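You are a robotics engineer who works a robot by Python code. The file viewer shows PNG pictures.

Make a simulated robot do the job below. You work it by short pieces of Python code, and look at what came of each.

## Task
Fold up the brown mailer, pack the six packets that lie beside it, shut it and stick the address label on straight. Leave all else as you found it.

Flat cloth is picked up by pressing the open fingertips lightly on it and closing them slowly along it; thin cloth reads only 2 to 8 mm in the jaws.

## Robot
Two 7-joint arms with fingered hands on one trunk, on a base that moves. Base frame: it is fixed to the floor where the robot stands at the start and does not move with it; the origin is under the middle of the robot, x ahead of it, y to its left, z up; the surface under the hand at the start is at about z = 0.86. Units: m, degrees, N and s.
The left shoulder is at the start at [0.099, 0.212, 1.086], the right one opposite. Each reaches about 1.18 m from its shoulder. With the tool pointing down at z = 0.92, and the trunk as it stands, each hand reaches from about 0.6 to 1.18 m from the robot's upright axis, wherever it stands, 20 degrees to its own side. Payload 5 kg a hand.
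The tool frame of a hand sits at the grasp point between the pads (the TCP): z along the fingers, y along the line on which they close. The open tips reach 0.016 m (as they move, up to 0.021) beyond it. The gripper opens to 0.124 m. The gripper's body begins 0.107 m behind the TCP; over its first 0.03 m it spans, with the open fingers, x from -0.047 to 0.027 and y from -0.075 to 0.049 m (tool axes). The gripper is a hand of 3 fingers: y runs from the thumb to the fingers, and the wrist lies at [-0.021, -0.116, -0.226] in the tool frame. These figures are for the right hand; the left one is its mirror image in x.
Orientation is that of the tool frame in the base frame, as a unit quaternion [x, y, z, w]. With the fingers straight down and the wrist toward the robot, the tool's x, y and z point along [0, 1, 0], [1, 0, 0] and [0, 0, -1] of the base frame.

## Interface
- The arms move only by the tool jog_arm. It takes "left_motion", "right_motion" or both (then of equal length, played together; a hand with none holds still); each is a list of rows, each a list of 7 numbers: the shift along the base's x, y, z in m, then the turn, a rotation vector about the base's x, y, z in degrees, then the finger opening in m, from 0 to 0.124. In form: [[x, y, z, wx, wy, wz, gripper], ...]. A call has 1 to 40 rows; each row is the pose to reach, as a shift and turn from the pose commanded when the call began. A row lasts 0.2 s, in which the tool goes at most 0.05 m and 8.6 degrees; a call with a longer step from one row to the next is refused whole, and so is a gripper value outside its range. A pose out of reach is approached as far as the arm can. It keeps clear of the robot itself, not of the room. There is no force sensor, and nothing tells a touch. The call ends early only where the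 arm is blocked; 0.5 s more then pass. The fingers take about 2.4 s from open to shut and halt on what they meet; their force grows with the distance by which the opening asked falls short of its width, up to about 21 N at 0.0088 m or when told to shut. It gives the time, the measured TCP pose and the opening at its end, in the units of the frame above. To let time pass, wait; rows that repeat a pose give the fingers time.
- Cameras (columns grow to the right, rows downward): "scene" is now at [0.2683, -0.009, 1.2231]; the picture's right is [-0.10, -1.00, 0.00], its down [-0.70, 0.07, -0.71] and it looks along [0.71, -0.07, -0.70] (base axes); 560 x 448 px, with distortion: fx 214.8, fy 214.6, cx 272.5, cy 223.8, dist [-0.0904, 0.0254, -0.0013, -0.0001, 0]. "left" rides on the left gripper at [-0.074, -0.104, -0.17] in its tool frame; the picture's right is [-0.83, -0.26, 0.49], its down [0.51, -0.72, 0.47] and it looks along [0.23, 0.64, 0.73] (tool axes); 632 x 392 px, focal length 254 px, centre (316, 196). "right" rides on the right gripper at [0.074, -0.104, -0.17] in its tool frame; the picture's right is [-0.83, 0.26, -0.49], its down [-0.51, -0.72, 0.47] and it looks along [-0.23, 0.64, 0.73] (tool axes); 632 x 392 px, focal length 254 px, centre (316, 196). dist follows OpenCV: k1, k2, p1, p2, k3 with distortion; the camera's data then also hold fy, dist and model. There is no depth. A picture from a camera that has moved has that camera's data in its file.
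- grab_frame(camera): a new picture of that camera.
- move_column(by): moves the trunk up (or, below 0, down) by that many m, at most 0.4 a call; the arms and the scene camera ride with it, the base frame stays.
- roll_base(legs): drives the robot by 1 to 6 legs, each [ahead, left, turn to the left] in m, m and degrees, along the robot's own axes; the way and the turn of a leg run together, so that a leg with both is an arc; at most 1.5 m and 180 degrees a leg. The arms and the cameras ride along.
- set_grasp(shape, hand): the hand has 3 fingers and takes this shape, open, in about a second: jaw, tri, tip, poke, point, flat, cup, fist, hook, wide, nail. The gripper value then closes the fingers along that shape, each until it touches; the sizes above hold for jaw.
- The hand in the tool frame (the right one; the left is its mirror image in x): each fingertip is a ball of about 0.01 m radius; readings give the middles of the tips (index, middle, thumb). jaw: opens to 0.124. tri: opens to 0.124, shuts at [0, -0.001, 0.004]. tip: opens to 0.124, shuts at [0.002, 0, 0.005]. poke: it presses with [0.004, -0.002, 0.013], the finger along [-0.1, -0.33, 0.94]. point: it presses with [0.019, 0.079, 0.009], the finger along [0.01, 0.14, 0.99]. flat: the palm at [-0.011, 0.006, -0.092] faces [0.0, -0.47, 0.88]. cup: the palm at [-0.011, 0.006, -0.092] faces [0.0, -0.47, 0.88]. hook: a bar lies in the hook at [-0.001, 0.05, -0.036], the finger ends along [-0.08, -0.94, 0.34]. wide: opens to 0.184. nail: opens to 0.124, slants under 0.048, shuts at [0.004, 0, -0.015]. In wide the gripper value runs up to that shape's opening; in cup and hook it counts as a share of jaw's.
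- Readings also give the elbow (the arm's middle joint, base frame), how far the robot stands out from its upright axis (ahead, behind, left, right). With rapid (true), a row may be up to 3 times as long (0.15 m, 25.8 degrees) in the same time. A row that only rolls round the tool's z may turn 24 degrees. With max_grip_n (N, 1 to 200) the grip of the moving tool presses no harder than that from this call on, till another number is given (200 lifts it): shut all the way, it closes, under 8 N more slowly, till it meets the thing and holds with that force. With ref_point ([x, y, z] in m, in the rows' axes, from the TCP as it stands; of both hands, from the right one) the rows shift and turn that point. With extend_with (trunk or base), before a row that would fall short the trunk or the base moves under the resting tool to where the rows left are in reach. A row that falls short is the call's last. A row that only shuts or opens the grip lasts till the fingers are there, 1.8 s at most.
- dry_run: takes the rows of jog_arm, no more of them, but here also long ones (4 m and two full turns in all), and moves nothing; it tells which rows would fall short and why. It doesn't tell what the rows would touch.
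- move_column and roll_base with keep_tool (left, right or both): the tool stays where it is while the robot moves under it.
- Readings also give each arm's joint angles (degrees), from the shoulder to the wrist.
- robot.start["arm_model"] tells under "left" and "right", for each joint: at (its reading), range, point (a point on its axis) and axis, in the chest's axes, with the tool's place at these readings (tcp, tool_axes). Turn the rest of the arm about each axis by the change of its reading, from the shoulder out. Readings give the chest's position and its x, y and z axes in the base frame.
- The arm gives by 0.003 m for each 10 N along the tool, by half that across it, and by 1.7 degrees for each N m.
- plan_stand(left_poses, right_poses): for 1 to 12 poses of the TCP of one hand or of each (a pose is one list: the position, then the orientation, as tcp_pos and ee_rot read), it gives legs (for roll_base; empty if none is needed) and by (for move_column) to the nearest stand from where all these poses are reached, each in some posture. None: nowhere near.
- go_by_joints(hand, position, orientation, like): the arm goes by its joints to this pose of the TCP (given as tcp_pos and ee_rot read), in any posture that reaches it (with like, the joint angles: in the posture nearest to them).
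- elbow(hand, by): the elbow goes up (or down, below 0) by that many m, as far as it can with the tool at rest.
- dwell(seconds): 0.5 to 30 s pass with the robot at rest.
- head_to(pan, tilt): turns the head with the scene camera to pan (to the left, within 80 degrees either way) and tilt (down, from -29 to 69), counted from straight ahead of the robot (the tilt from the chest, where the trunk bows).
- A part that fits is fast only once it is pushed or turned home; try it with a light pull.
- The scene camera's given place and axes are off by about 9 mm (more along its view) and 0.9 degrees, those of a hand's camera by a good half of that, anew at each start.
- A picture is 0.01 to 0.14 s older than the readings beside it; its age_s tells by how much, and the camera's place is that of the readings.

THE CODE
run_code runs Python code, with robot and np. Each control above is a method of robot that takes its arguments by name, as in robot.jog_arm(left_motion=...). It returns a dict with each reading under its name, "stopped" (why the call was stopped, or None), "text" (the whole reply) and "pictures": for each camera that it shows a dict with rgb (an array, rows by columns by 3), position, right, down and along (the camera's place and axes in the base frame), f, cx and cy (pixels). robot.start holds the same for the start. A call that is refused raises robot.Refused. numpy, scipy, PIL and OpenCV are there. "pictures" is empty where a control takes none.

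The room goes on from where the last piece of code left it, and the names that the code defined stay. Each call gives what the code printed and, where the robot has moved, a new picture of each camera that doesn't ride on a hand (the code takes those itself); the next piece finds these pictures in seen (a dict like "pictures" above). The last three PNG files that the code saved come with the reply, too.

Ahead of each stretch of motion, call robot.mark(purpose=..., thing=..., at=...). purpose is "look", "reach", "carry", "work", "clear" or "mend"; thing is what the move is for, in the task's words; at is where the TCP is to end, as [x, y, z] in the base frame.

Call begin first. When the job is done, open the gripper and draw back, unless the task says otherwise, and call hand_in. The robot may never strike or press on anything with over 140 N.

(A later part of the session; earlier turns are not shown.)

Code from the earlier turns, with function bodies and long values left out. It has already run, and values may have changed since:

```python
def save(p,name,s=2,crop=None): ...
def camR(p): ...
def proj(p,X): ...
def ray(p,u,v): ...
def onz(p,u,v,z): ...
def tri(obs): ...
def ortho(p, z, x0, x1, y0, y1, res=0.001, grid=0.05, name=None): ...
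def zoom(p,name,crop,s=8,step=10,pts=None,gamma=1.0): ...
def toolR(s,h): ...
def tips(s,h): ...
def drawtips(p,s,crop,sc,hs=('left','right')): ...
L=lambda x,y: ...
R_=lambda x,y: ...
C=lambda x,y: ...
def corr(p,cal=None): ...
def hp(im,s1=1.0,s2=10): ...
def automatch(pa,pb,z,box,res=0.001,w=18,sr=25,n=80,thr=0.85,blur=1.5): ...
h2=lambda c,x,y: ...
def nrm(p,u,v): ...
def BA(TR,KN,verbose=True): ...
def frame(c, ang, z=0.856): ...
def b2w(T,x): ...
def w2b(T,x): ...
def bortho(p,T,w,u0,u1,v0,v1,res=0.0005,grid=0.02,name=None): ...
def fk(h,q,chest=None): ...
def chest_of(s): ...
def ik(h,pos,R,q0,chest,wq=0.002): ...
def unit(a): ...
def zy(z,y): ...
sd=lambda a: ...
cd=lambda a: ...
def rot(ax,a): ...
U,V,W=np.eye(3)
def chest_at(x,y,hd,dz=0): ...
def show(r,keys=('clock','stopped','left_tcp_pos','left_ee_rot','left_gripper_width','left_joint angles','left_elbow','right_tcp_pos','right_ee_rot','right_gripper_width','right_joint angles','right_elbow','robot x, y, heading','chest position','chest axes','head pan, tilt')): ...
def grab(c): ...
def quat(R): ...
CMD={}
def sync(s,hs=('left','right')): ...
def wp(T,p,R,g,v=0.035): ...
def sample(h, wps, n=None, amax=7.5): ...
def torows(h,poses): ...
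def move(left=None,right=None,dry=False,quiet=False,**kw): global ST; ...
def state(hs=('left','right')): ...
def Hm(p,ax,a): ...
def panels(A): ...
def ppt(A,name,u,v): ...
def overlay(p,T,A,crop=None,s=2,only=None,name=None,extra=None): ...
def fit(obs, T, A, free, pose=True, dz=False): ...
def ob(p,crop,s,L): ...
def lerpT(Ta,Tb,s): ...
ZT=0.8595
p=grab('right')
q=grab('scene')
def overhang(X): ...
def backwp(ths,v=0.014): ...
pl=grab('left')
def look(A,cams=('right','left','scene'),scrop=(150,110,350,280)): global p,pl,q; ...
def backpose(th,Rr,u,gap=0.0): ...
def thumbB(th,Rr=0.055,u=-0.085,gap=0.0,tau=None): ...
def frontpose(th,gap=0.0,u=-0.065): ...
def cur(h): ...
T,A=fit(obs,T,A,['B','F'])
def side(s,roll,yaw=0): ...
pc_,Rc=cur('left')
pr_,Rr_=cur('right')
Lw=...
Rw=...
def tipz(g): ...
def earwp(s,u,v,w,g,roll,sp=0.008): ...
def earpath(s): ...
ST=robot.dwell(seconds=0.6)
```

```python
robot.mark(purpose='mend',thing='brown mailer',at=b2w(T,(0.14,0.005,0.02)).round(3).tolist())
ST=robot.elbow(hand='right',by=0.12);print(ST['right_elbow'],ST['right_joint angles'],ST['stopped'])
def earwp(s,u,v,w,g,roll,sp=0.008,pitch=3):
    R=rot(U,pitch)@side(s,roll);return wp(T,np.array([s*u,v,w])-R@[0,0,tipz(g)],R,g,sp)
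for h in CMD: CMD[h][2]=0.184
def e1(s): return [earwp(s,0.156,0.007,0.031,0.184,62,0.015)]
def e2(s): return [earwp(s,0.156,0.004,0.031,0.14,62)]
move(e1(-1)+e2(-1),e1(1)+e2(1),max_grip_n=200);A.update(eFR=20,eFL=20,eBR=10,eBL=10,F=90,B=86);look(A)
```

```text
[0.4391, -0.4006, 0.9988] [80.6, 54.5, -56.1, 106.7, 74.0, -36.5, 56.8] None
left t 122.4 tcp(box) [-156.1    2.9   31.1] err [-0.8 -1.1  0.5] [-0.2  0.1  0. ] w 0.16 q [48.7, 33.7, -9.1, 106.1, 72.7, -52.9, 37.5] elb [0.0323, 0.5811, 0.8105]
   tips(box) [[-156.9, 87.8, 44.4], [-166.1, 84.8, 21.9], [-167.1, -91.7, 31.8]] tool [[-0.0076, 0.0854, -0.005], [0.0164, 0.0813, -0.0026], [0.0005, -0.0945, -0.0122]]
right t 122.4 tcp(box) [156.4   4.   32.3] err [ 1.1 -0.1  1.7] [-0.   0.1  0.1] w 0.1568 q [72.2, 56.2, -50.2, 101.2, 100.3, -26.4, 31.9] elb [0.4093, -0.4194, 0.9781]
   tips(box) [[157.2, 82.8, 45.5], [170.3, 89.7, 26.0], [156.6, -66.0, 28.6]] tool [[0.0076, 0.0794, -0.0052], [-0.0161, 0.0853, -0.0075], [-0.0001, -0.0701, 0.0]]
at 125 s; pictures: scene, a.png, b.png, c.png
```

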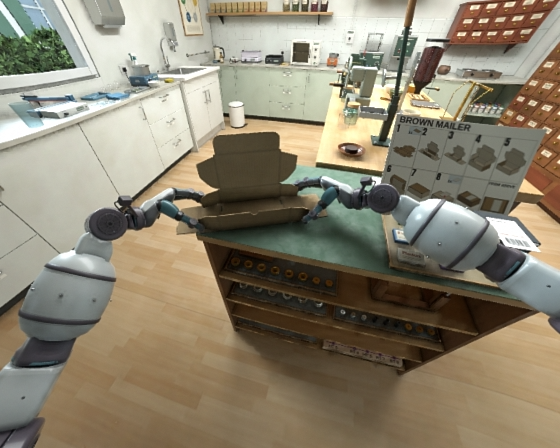

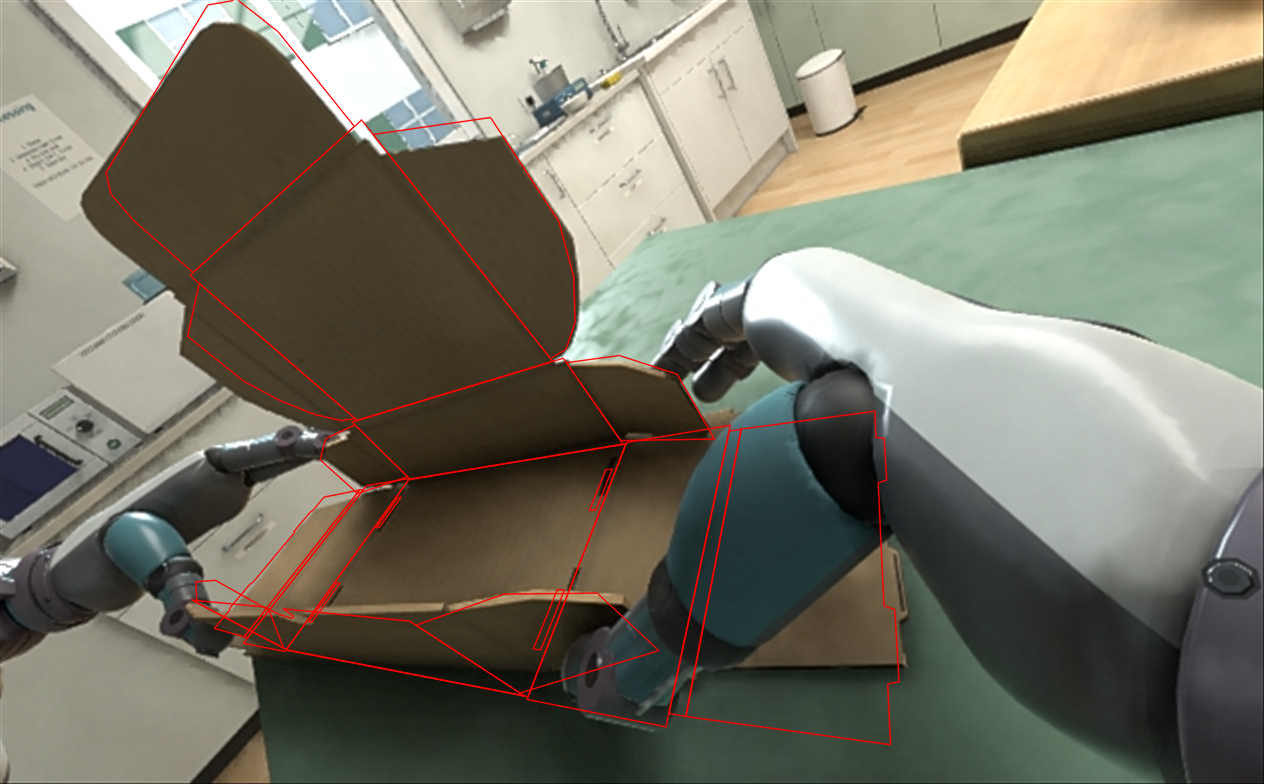

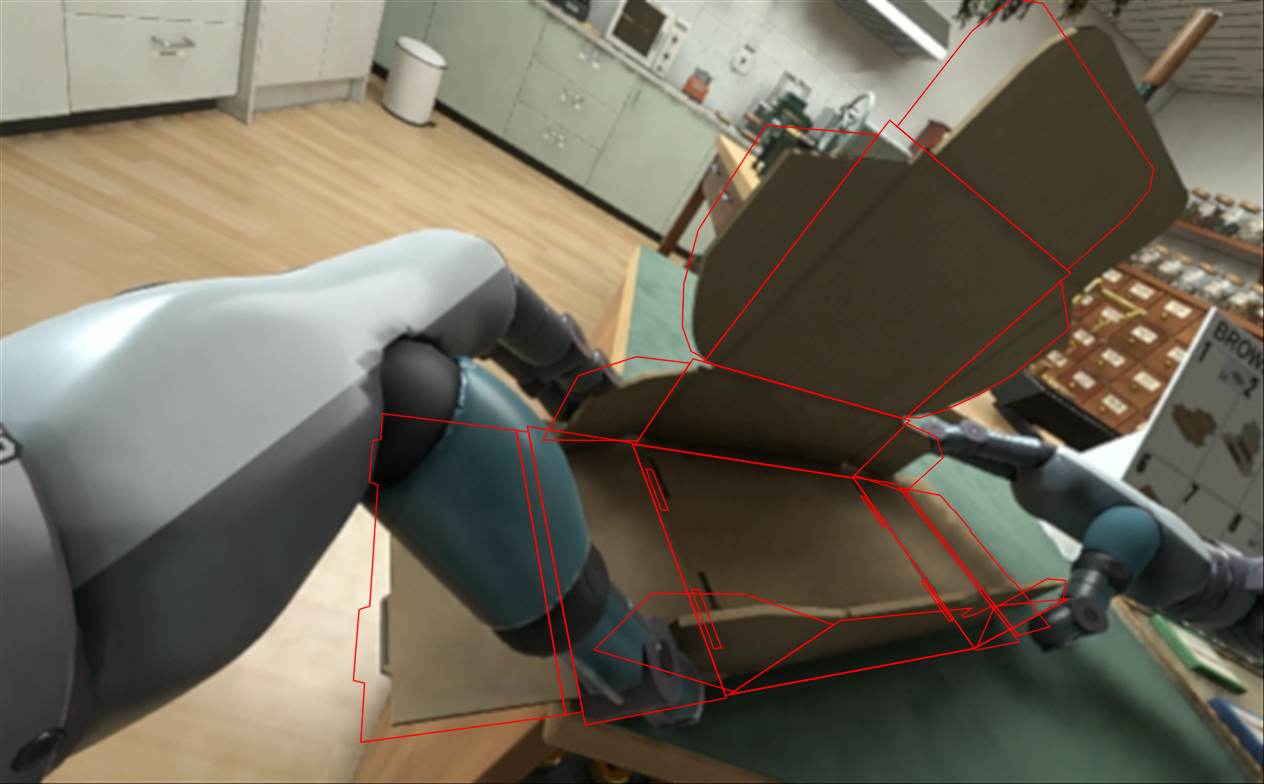

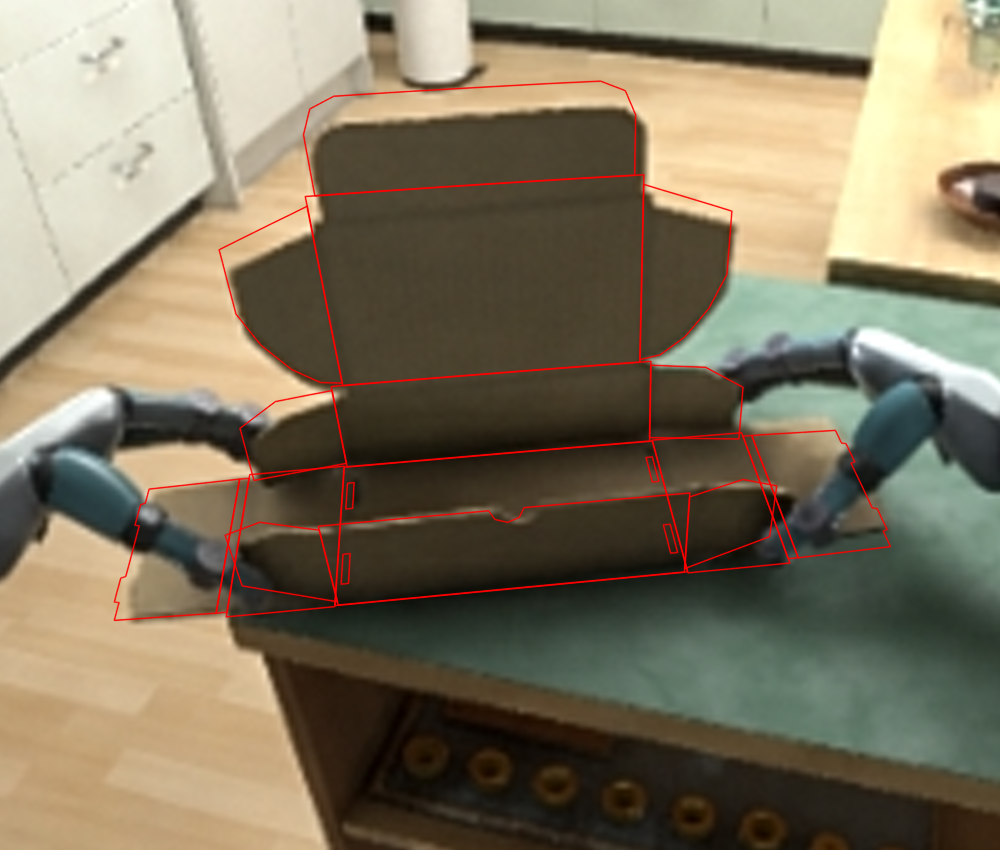

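```python
def peek():
    r=robot.dry_run(left_motion=[[0,0,0,0,0,0,CMD['left'][2]]],right_motion=[[0,0,0,0,0,0,CMD['right'][2]]])
    for h in ('left','right'): print(h,(w2b(T,r[h+' fingertips at the last pose, as now bent (base frame)'])*1000).round().tolist())
peek();look(A,('right','left'))
```

```text
left [[-147.0, 64.0, 39.0], [-158.0, 63.0, 19.0], [-153.0, -67.0, 26.0]]
right [[153.0, 82.0, 43.0], [162.0, 84.0, 21.0], [158.0, -76.0, 29.0]]
at 125 s; pictures: scene, a.png, b.png
```

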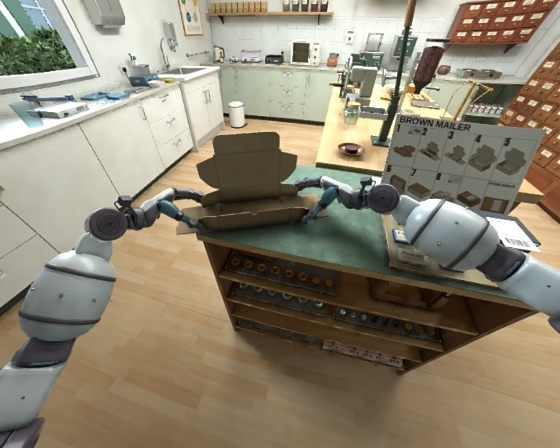

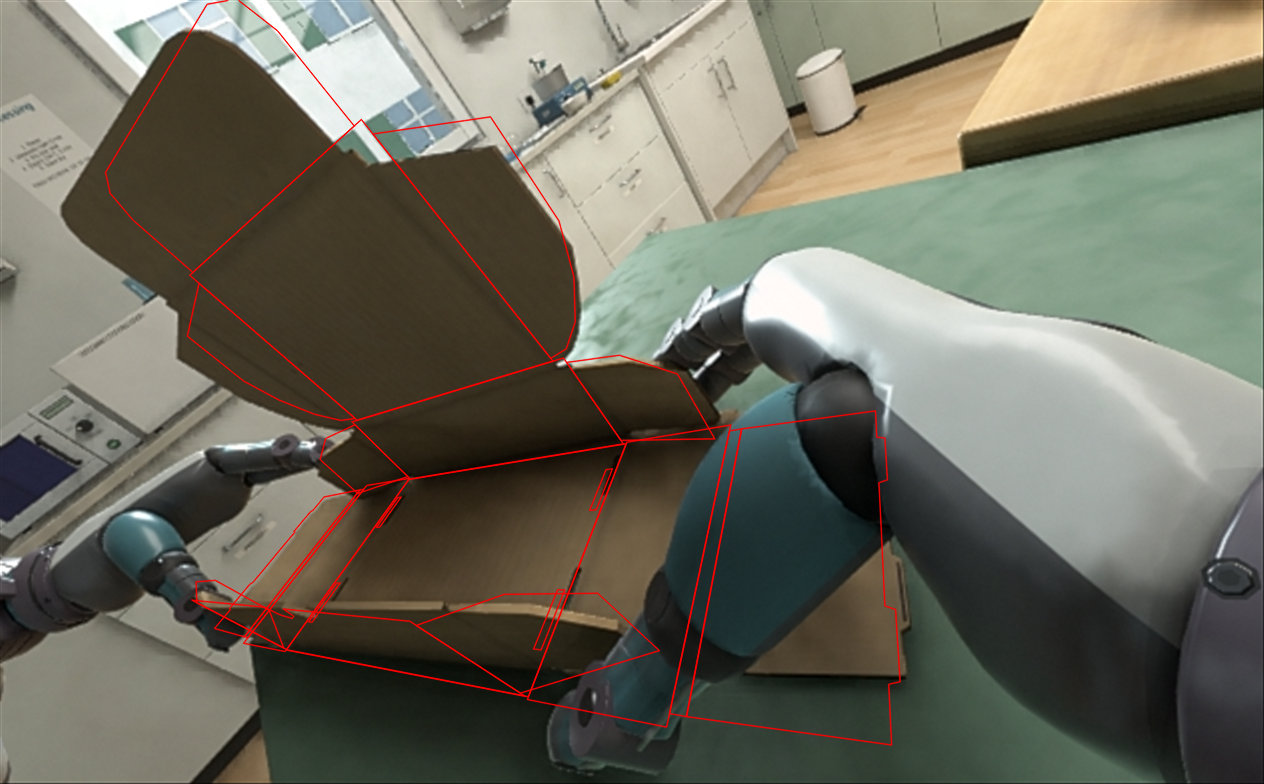

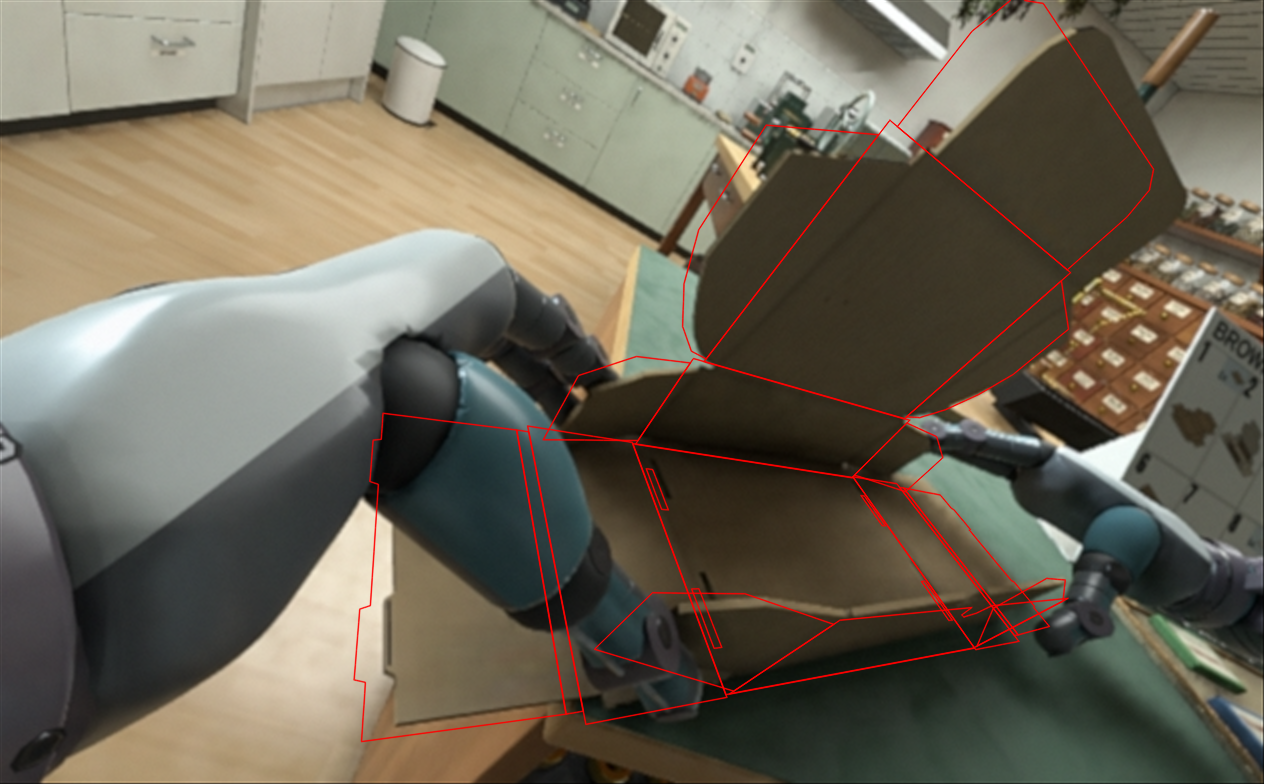

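```python
robot.mark(purpose='work',thing='brown mailer',at=b2w(T,(0.085,0,0.035)).round(3).tolist())
def e3(s): return [earwp(s,0.146,0.004,0.032,0.085,62)]
move(e3(-1),e3(1));ST=robot.dwell(seconds=1.0);state()
A.update(eFR=35,eFL=35,eBR=35,eBL=35,F=92,B=92);look(A)
```

```text
left t 126.3 tcp(box) [-151.1    4.    33.5] err [-0.8  0.1 -0.8] [-0.2  0.1  0. ] w 0.0811 q [49.2, 33.5, -9.5, 106.4, 72.0, -53.1, 38.4] elb [0.0335, 0.5814, 0.8108]
   tips(box) [[-143.2, 42.1, 39.5], [-155.1, 49.2, 20.0], [-147.8, -43.8, 27.8]] tool [[-0.0073, 0.0384, 0.005], [0.0157, 0.0445, 0.0039], [0.0014, -0.048, 0.0045]]
right t 126.3 tcp(box) [152.3   5.2  36.1] err [2.  1.3 1.8] [-0.   0.1  0.1] w 0.0993 q [72.7, 56.1, -50.6, 101.6, 99.0, -26.2, 33.6] elb [0.4113, -0.414, 0.9775]
   tips(box) [[141.8, 58.0, 43.4], [155.9, 61.3, 22.8], [146.9, -36.6, 30.8]] tool [[0.0089, 0.0532, 0.0071], [-0.016, 0.0554, 0.0043], [-0.0002, -0.042, 0.0063]]
left t 127.7 tcp(box) [-150.8    4.1   33.3] err [-0.6  0.2 -1. ] [-0.1  0.1 -0.1] w 0.0685 q [49.2, 33.5, -9.5, 106.4, 72.0, -53.1, 38.4] elb [0.0335, 0.5814, 0.8108]
   tips(box) [[-142.9, 42.2, 39.3], [-153.4, 42.5, 20.3], [-147.1, -46.8, 28.8]] tool [[-0.0073, 0.0384, 0.005], [0.0144, 0.0377, 0.0047], [-0.0001, -0.051, 0.0043]]
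right t 127.7 tcp(box) [151.8   3.5  35.2] err [ 1.5 -0.4  0.9] [-0.2  0.   0.1] w 0.0532 q [72.8, 56.0, -50.6, 101.6, 99.1, -26.4, 33.5] elb [0.4107, -0.4149, 0.9792]
   tips(box) [[144.1, 39.8, 41.6], [155.2, 39.6, 21.6], [149.6, -31.8, 31.8]] tool [[0.0077, 0.0366, 0.0046], [-0.0152, 0.0354, 0.0042], [-0.0004, -0.0354, 0.0028]]
at 128 s; pictures: scene, a.png, b.png, c.png
```

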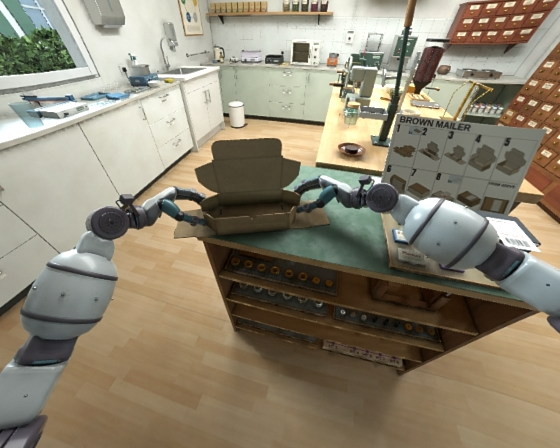

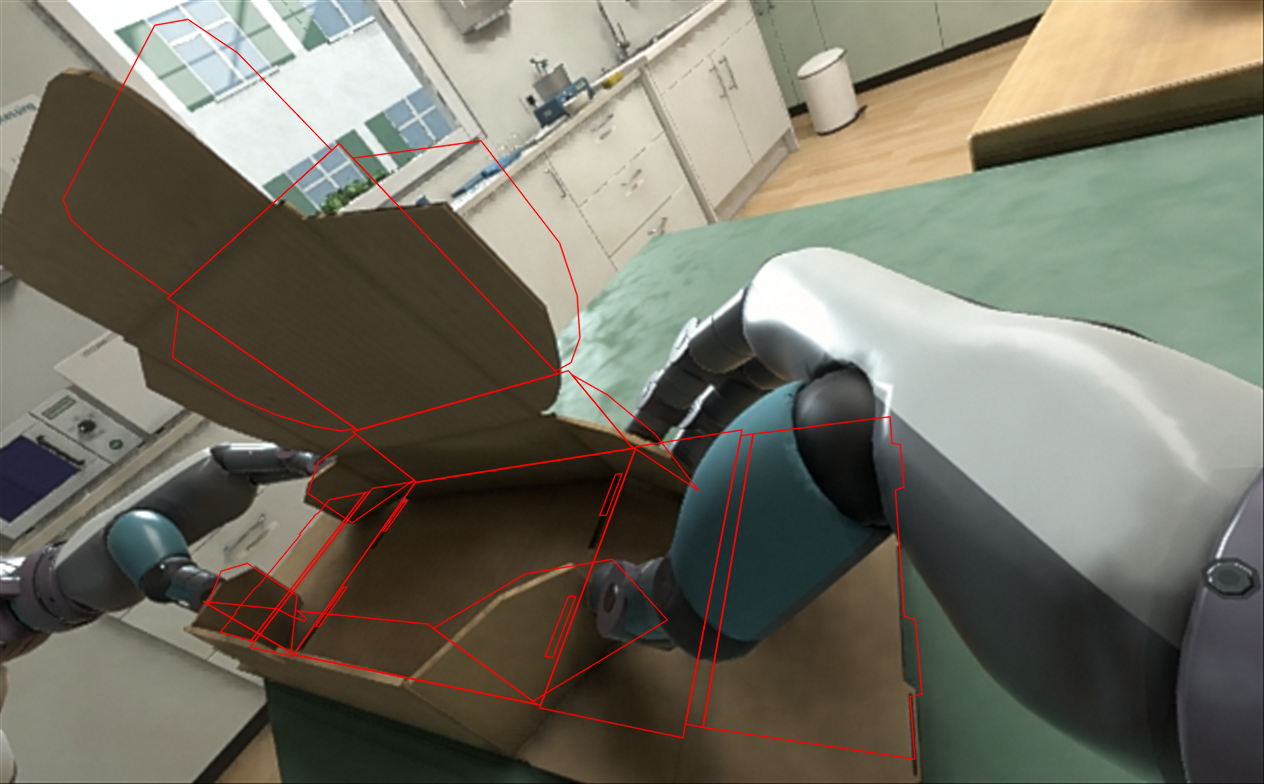

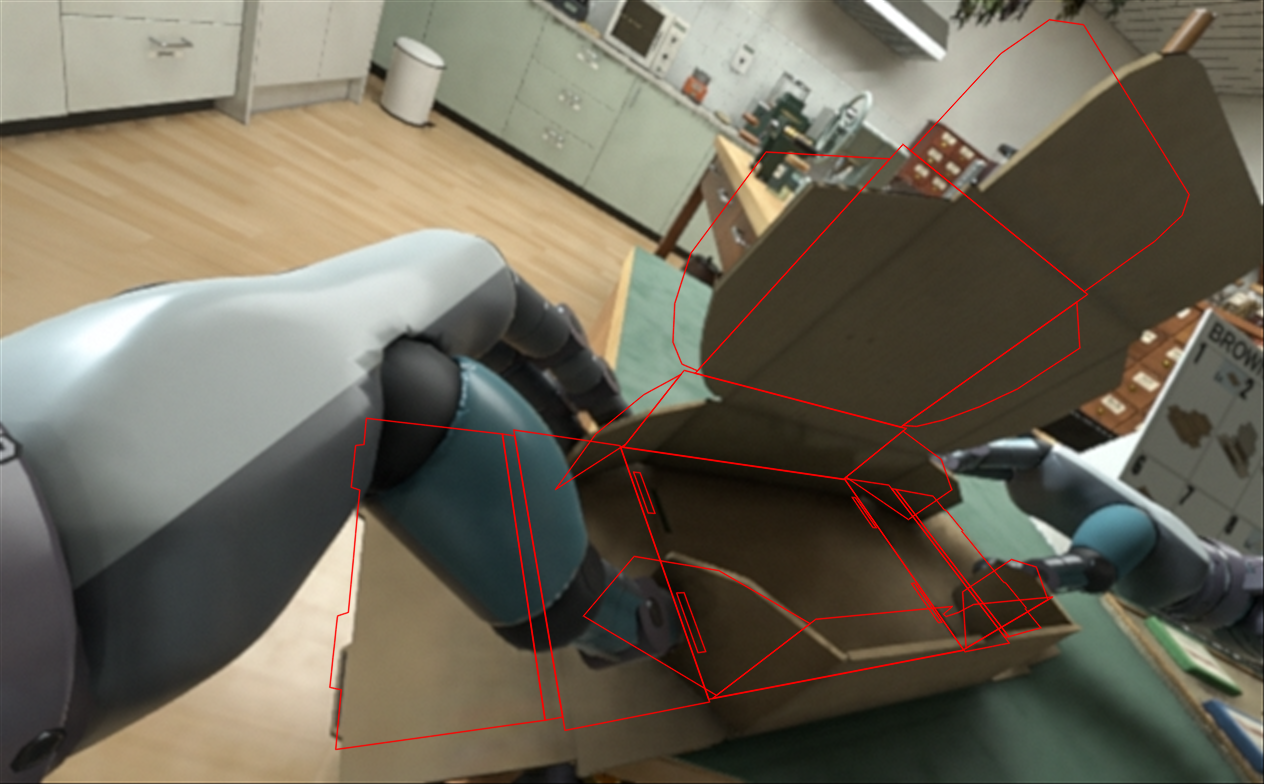

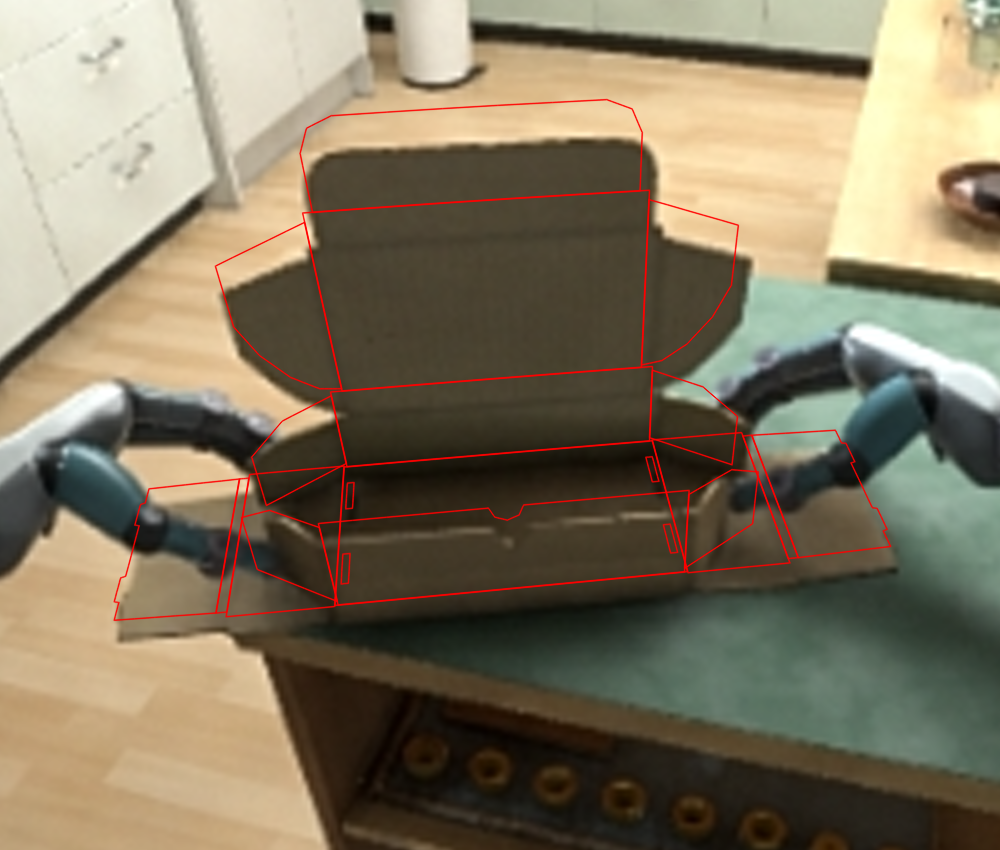

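```python
robot.mark(purpose='mend',thing='brown mailer',at=b2w(T,(-0.06,-0.02,0.11)).round(3).tolist())
CMD['left'][2]=0.08;CMD['right'][2]=0.07
move([earwp(-1,0.152,-0.006,0.033,0.17,62)],[earwp(1,0.152,-0.006,0.033,0.17,62)],quiet=True)
Rhl=side(-1,14)
move([earwp(-1,0.205,-0.012,0.075,0.16,55,0.03),wp(T,(-0.15,-0.03,0.135),side(-1,30),0.11),wp(T,(-0.07,-0.025,0.115),Rhl,0.08)]);state(['right'])
Tg=frame(b2w(T,(0.003,-0.018,0)),20.4,ZT);T=Tg
A.update(eFR=15,eFL=15,eBR=0,eBL=0,F=82,B=86);look(A)
```

```text
left t 134.0 tcp(box) [-69.3 -25.1 115.8] err [ 0.7 -0.1  0.8] [ 0.  -0.1  0.1] w 0.0839 q [81.5, 32.6, -38.3, 117.2, 40.5, -96.2, 58.7] elb [0.2109, 0.6144, 0.935]
   tips(box) [[-59.1, 30.6, 113.8], [-83.1, 24.1, 107.5], [-68.4, -74.8, 111.9]] tool [[-0.0095, 0.0557, 0.0045], [0.0153, 0.0493, 0.0047], [0.0001, -0.0497, 0.004]]
right t 134.0 tcp(box) [141.6  -4.7  28. ] err [0.4 1.  0.7] [-0.2  0.   0.1] w 0.1707 q [72.1, 56.2, -51.3, 103.0, 96.7, -25.0, 35.6] elb [0.4075, -0.4175, 0.9779]
   tips(box) [[147.8, 88.3, 45.9], [158.4, 91.0, 24.6], [152.9, -100.2, 29.8]] tool [[0.0088, 0.0938, -0.0118], [-0.0151, 0.0954, -0.0112], [0.0005, -0.0953, -0.0129]]
at 134 s; pictures: scene, a.png, b.png, c.png
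```

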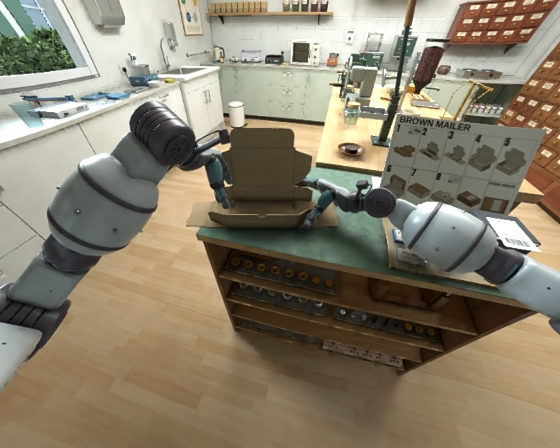

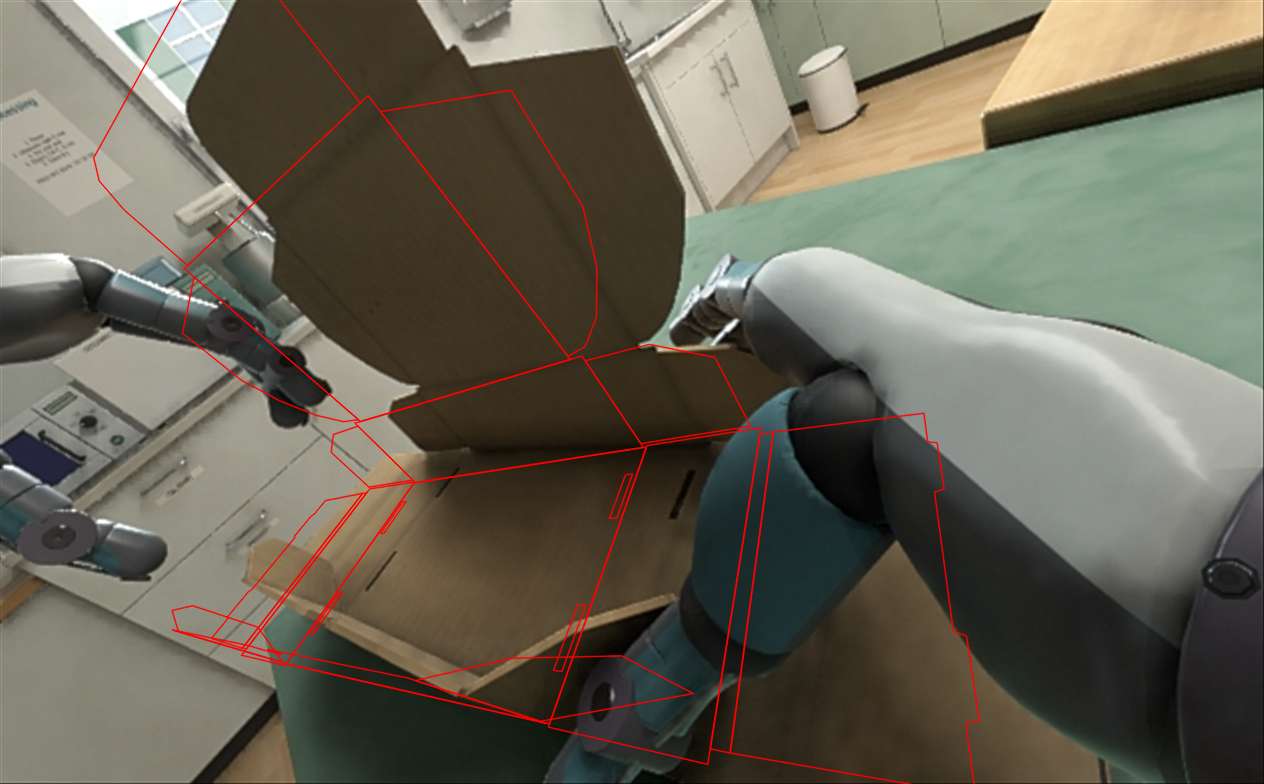

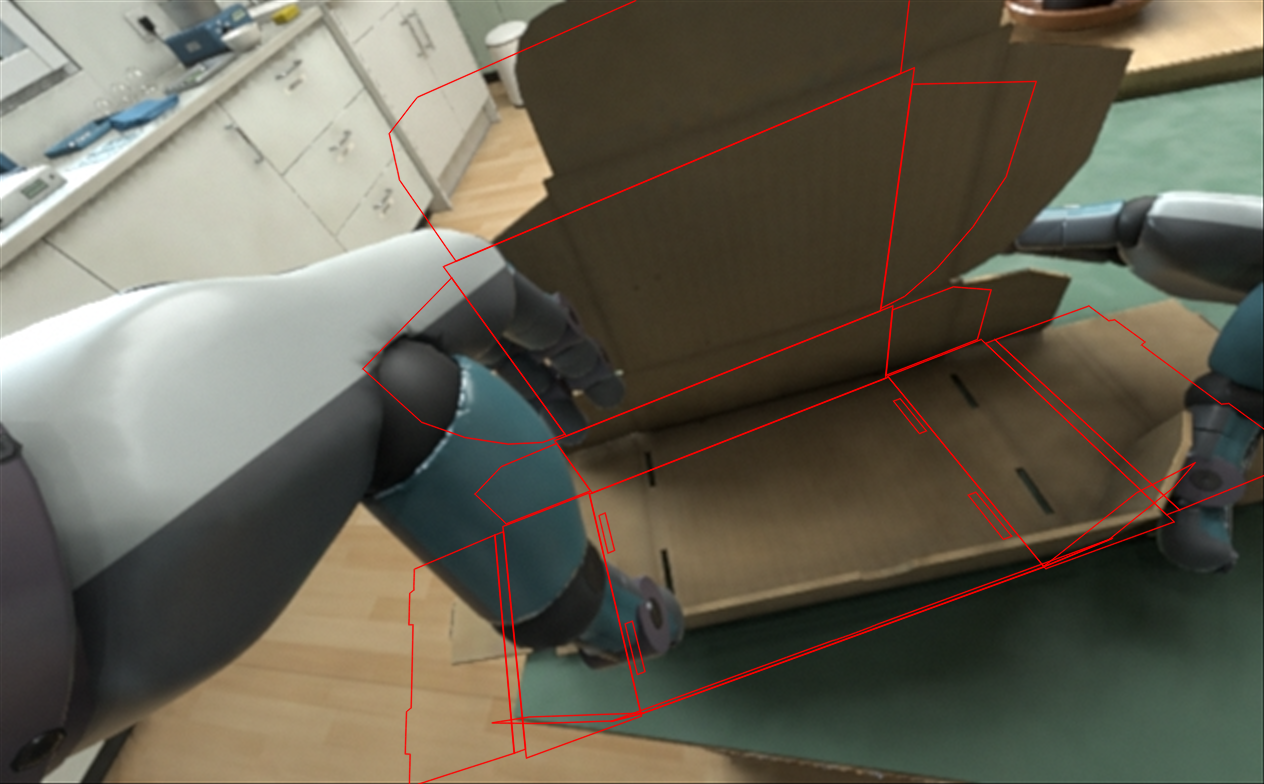

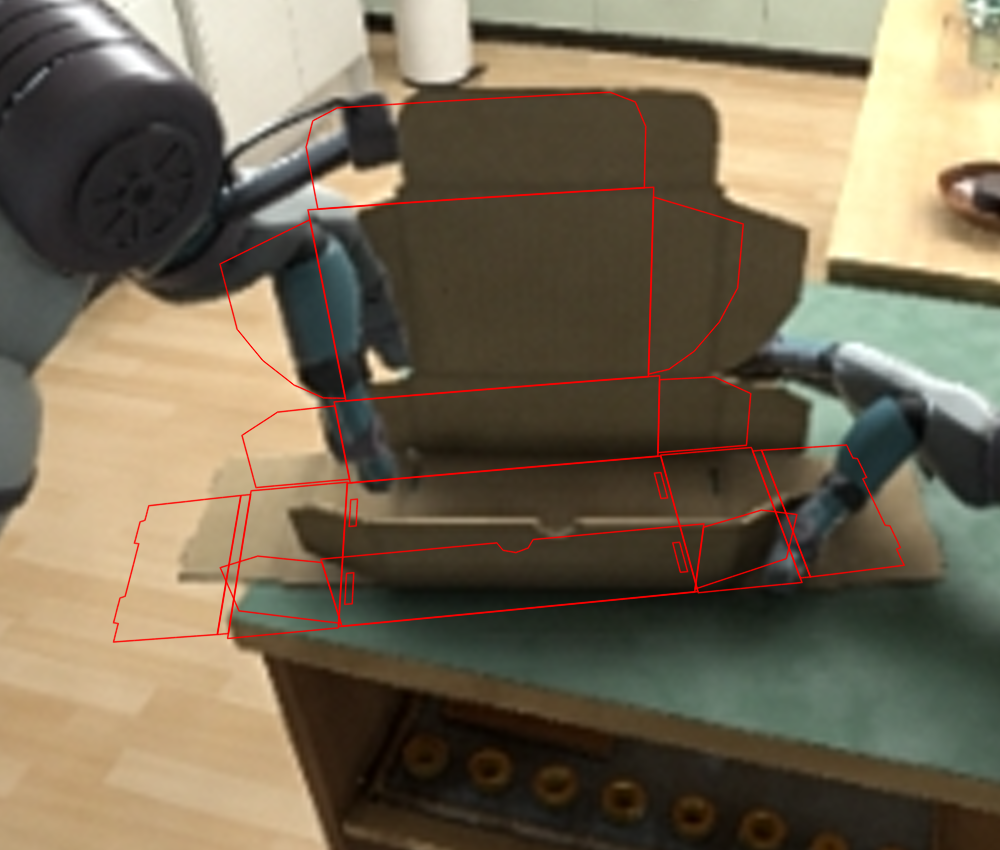

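```python
obs=ob(pl,(0,0),2,[(650,468,'base',-102.75,35.5),(964,390,'base',102.75,35.5),(1036,490,'base',102.75,-35.5),(545,182,'lid',-98.5,262),(1012,25,'lid',98.5,262),(1132,50,'dR',153,237),(1071,277,'eBR',169,112),(1053,320,'eBR',169,70),(1175,300,'iR',241,62),(452,664,'iL',-241,-62)])+ob(p,(0,0),2,[(682,495,'base',102.75,35.5),(448,482,'base',-102.75,35.5),(381,571,'base',-102.75,-35.5),(452,45,'lid',98.5,262),(618,46,'dR',153,237),(460,692,'F',106,-131),(673,597,'eFR',169,-112),(245,578,'F',-106,-131),(388,403,'eBL',-169,112)])+ob(q,(150,110),5,[(180,579,'iL',-241,-62),(943,580,'iR',241,-62),(289,508,'eFL',-169,-112)])
T,A=fit(obs,T,{**A,'eFR':40,'eFL':40,'oL':0,'oR':0},['B','F','eFR','eFL','eBR','eBL','dR'],dz=True);print(T[2,3]);T[2,3]=ZT
for h in CMD: print(h,(w2b(T,tips(ST,h))*1000).round().tolist())
for n,pt in dict(wing0=(-.241,0),wingF=(-.241,-.06),baseFL=(-.108,-.067),baseBL=(-.108,.067)).items(): print(n,overhang(b2w(T,[*pt,0])))
overlay(p,T,A,name='a.png');overlay(pl,T,A,name='b.png');
```

```text
pose [690.3 266.9  11.9 856.6] {'B': 85.0, 'F': 80.4, 'eFR': 40.0, 'eFL': 26.5, 'eBR': 2.1, 'eBL': 3.6, 'dR': -1.0} res [0.0, 2.3, -0.2, 2.6, -1.8, 3.4, -3.6, 3.8, -0.1, 1.2, 1.4, -1.2, -0.3, 0.1, -1.9, 5.1, -0.2, 2.4, 0.6, 1.2, 2.7, -1.8, 1.8, -1.1, 2.1, -1.3, 0.5, -5.4, 0.0, -10.4, -1.7, -0.1, 1.1, -0.3, -1.5, -0.3, 2.3, 4.2, -1.5, -0.1, 0.3, 1.1, -0.9, -0.8]
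0.8566018625413379
left [[-99.0, 18.0, 114.0], [-121.0, 8.0, 108.0], [-92.0, -88.0, 112.0]]
right [[97.0, 106.0, 46.0], [108.0, 110.0, 25.0], [130.0, -80.0, 30.0]]
wing0 (65, -80)
wingF (50, -22)
baseFL (-80, -48)
baseBL (-47, -178)
at 134 s; pictures: a.png, b.png
```

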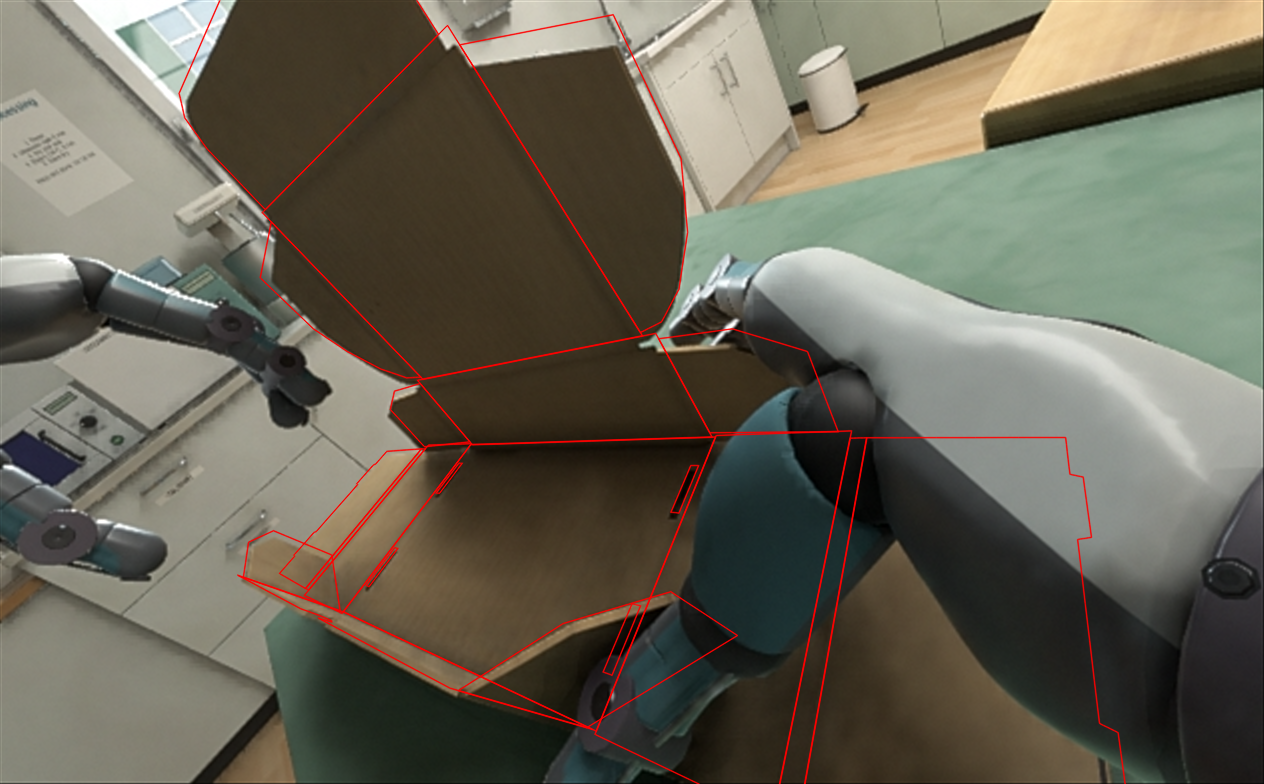

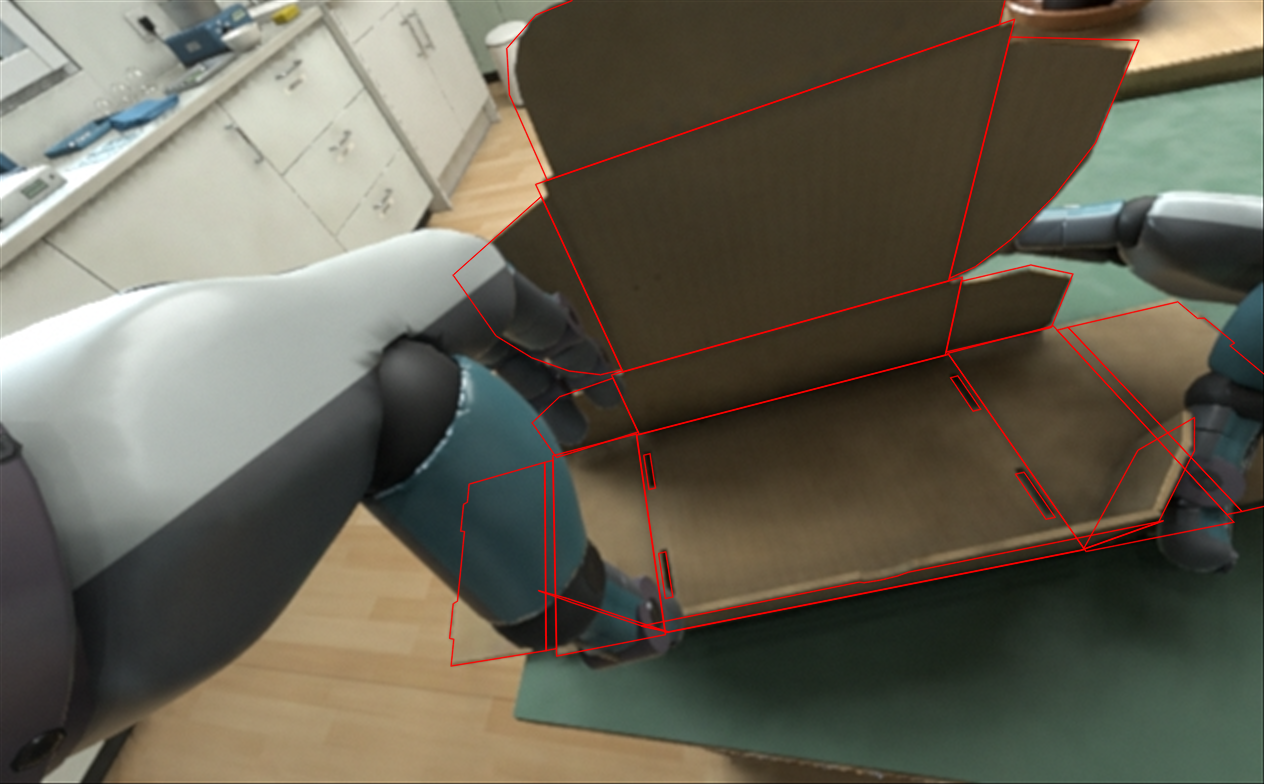

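```python
HW=0.0005
Rhl=rot(U,1.6)@side(-1,14)
mL=np.array([0.0158,0.051,0.005])
ph=np.array([-0.045,0.049,0.009])-Rhl@mL;print(ph)
def digit(s,which,u,v,w=0.033,roll=62,g=0.124,sp=0.009):
    R=rot(U,2)@side(s,roll);f=np.array([s*-0.004,0.071,0.005]) if which=='f' else np.array([0,-0.072,0.002])
    return wp(T,np.array([s*u,v,w])-R@f,R,g,sp)
def earc(t,e,rho=0.045,hv=0.071): # t=+1 back ear, -1 front ear
    return 0.106+rho*cd(e)+0.0105*sd(e),t*(hv-rho*sd(e)+0.0105*cd(e))
CMD['left'][2]=0.08
robot.mark(purpose='reach',thing='brown mailer',at=b2w(T,ph).round(3).tolist())
move([wp(T,ph+[-0.004,-0.003,0.085],Rhl,0.08),wp(T,ph+[0,0,0.014],Rhl,0.08,0.022),wp(T,ph,Rhl,0.08,0.005)],[digit(1,'f',0.158,0.11,g=0.17,sp=0.02),digit(1,'f',0.158,0.089)])
look(A)
```

```text
[-0.03087894 -0.0022223   0.01624646]
left t 137.2 tcp(box) [-30.   -1.6  21.8] err [0.9 0.6 5.6] [0.8 0.3 0.1] w 0.0793 q [77.9, 27.3, -45.1, 109.4, 34.2, -83.3, 51.9] elb [0.2255, 0.5757, 0.8978]
   tips(box) [[-19.6, 48.3, 20.8], [-43.8, 48.0, 15.7], [-28.6, -52.9, 15.9]] tool [[-0.0094, 0.0498, 0.0055], [0.0153, 0.0493, 0.0047], [-0.0004, -0.0515, 0.0039]]
right t 137.2 tcp(box) [162.3  17.9  36.5] err [1.7 0.1 0.1] [-0.3  0.2  0.1] w 0.1269 q [72.0, 63.1, -52.8, 106.6, 86.1, -19.4, 52.0] elb [0.3892, -0.4567, 1.0086]
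   tips(box) [[151.9, 73.7, 41.7], [165.3, 81.5, 22.5], [164.1, -59.1, 34.5]] tool [[0.0079, 0.0559, 0.0075], [-0.0155, 0.0631, 0.0047], [-0.0005, -0.077, -0.0017]]
at 137 s; pictures: scene, a.png, b.png, c.png
```

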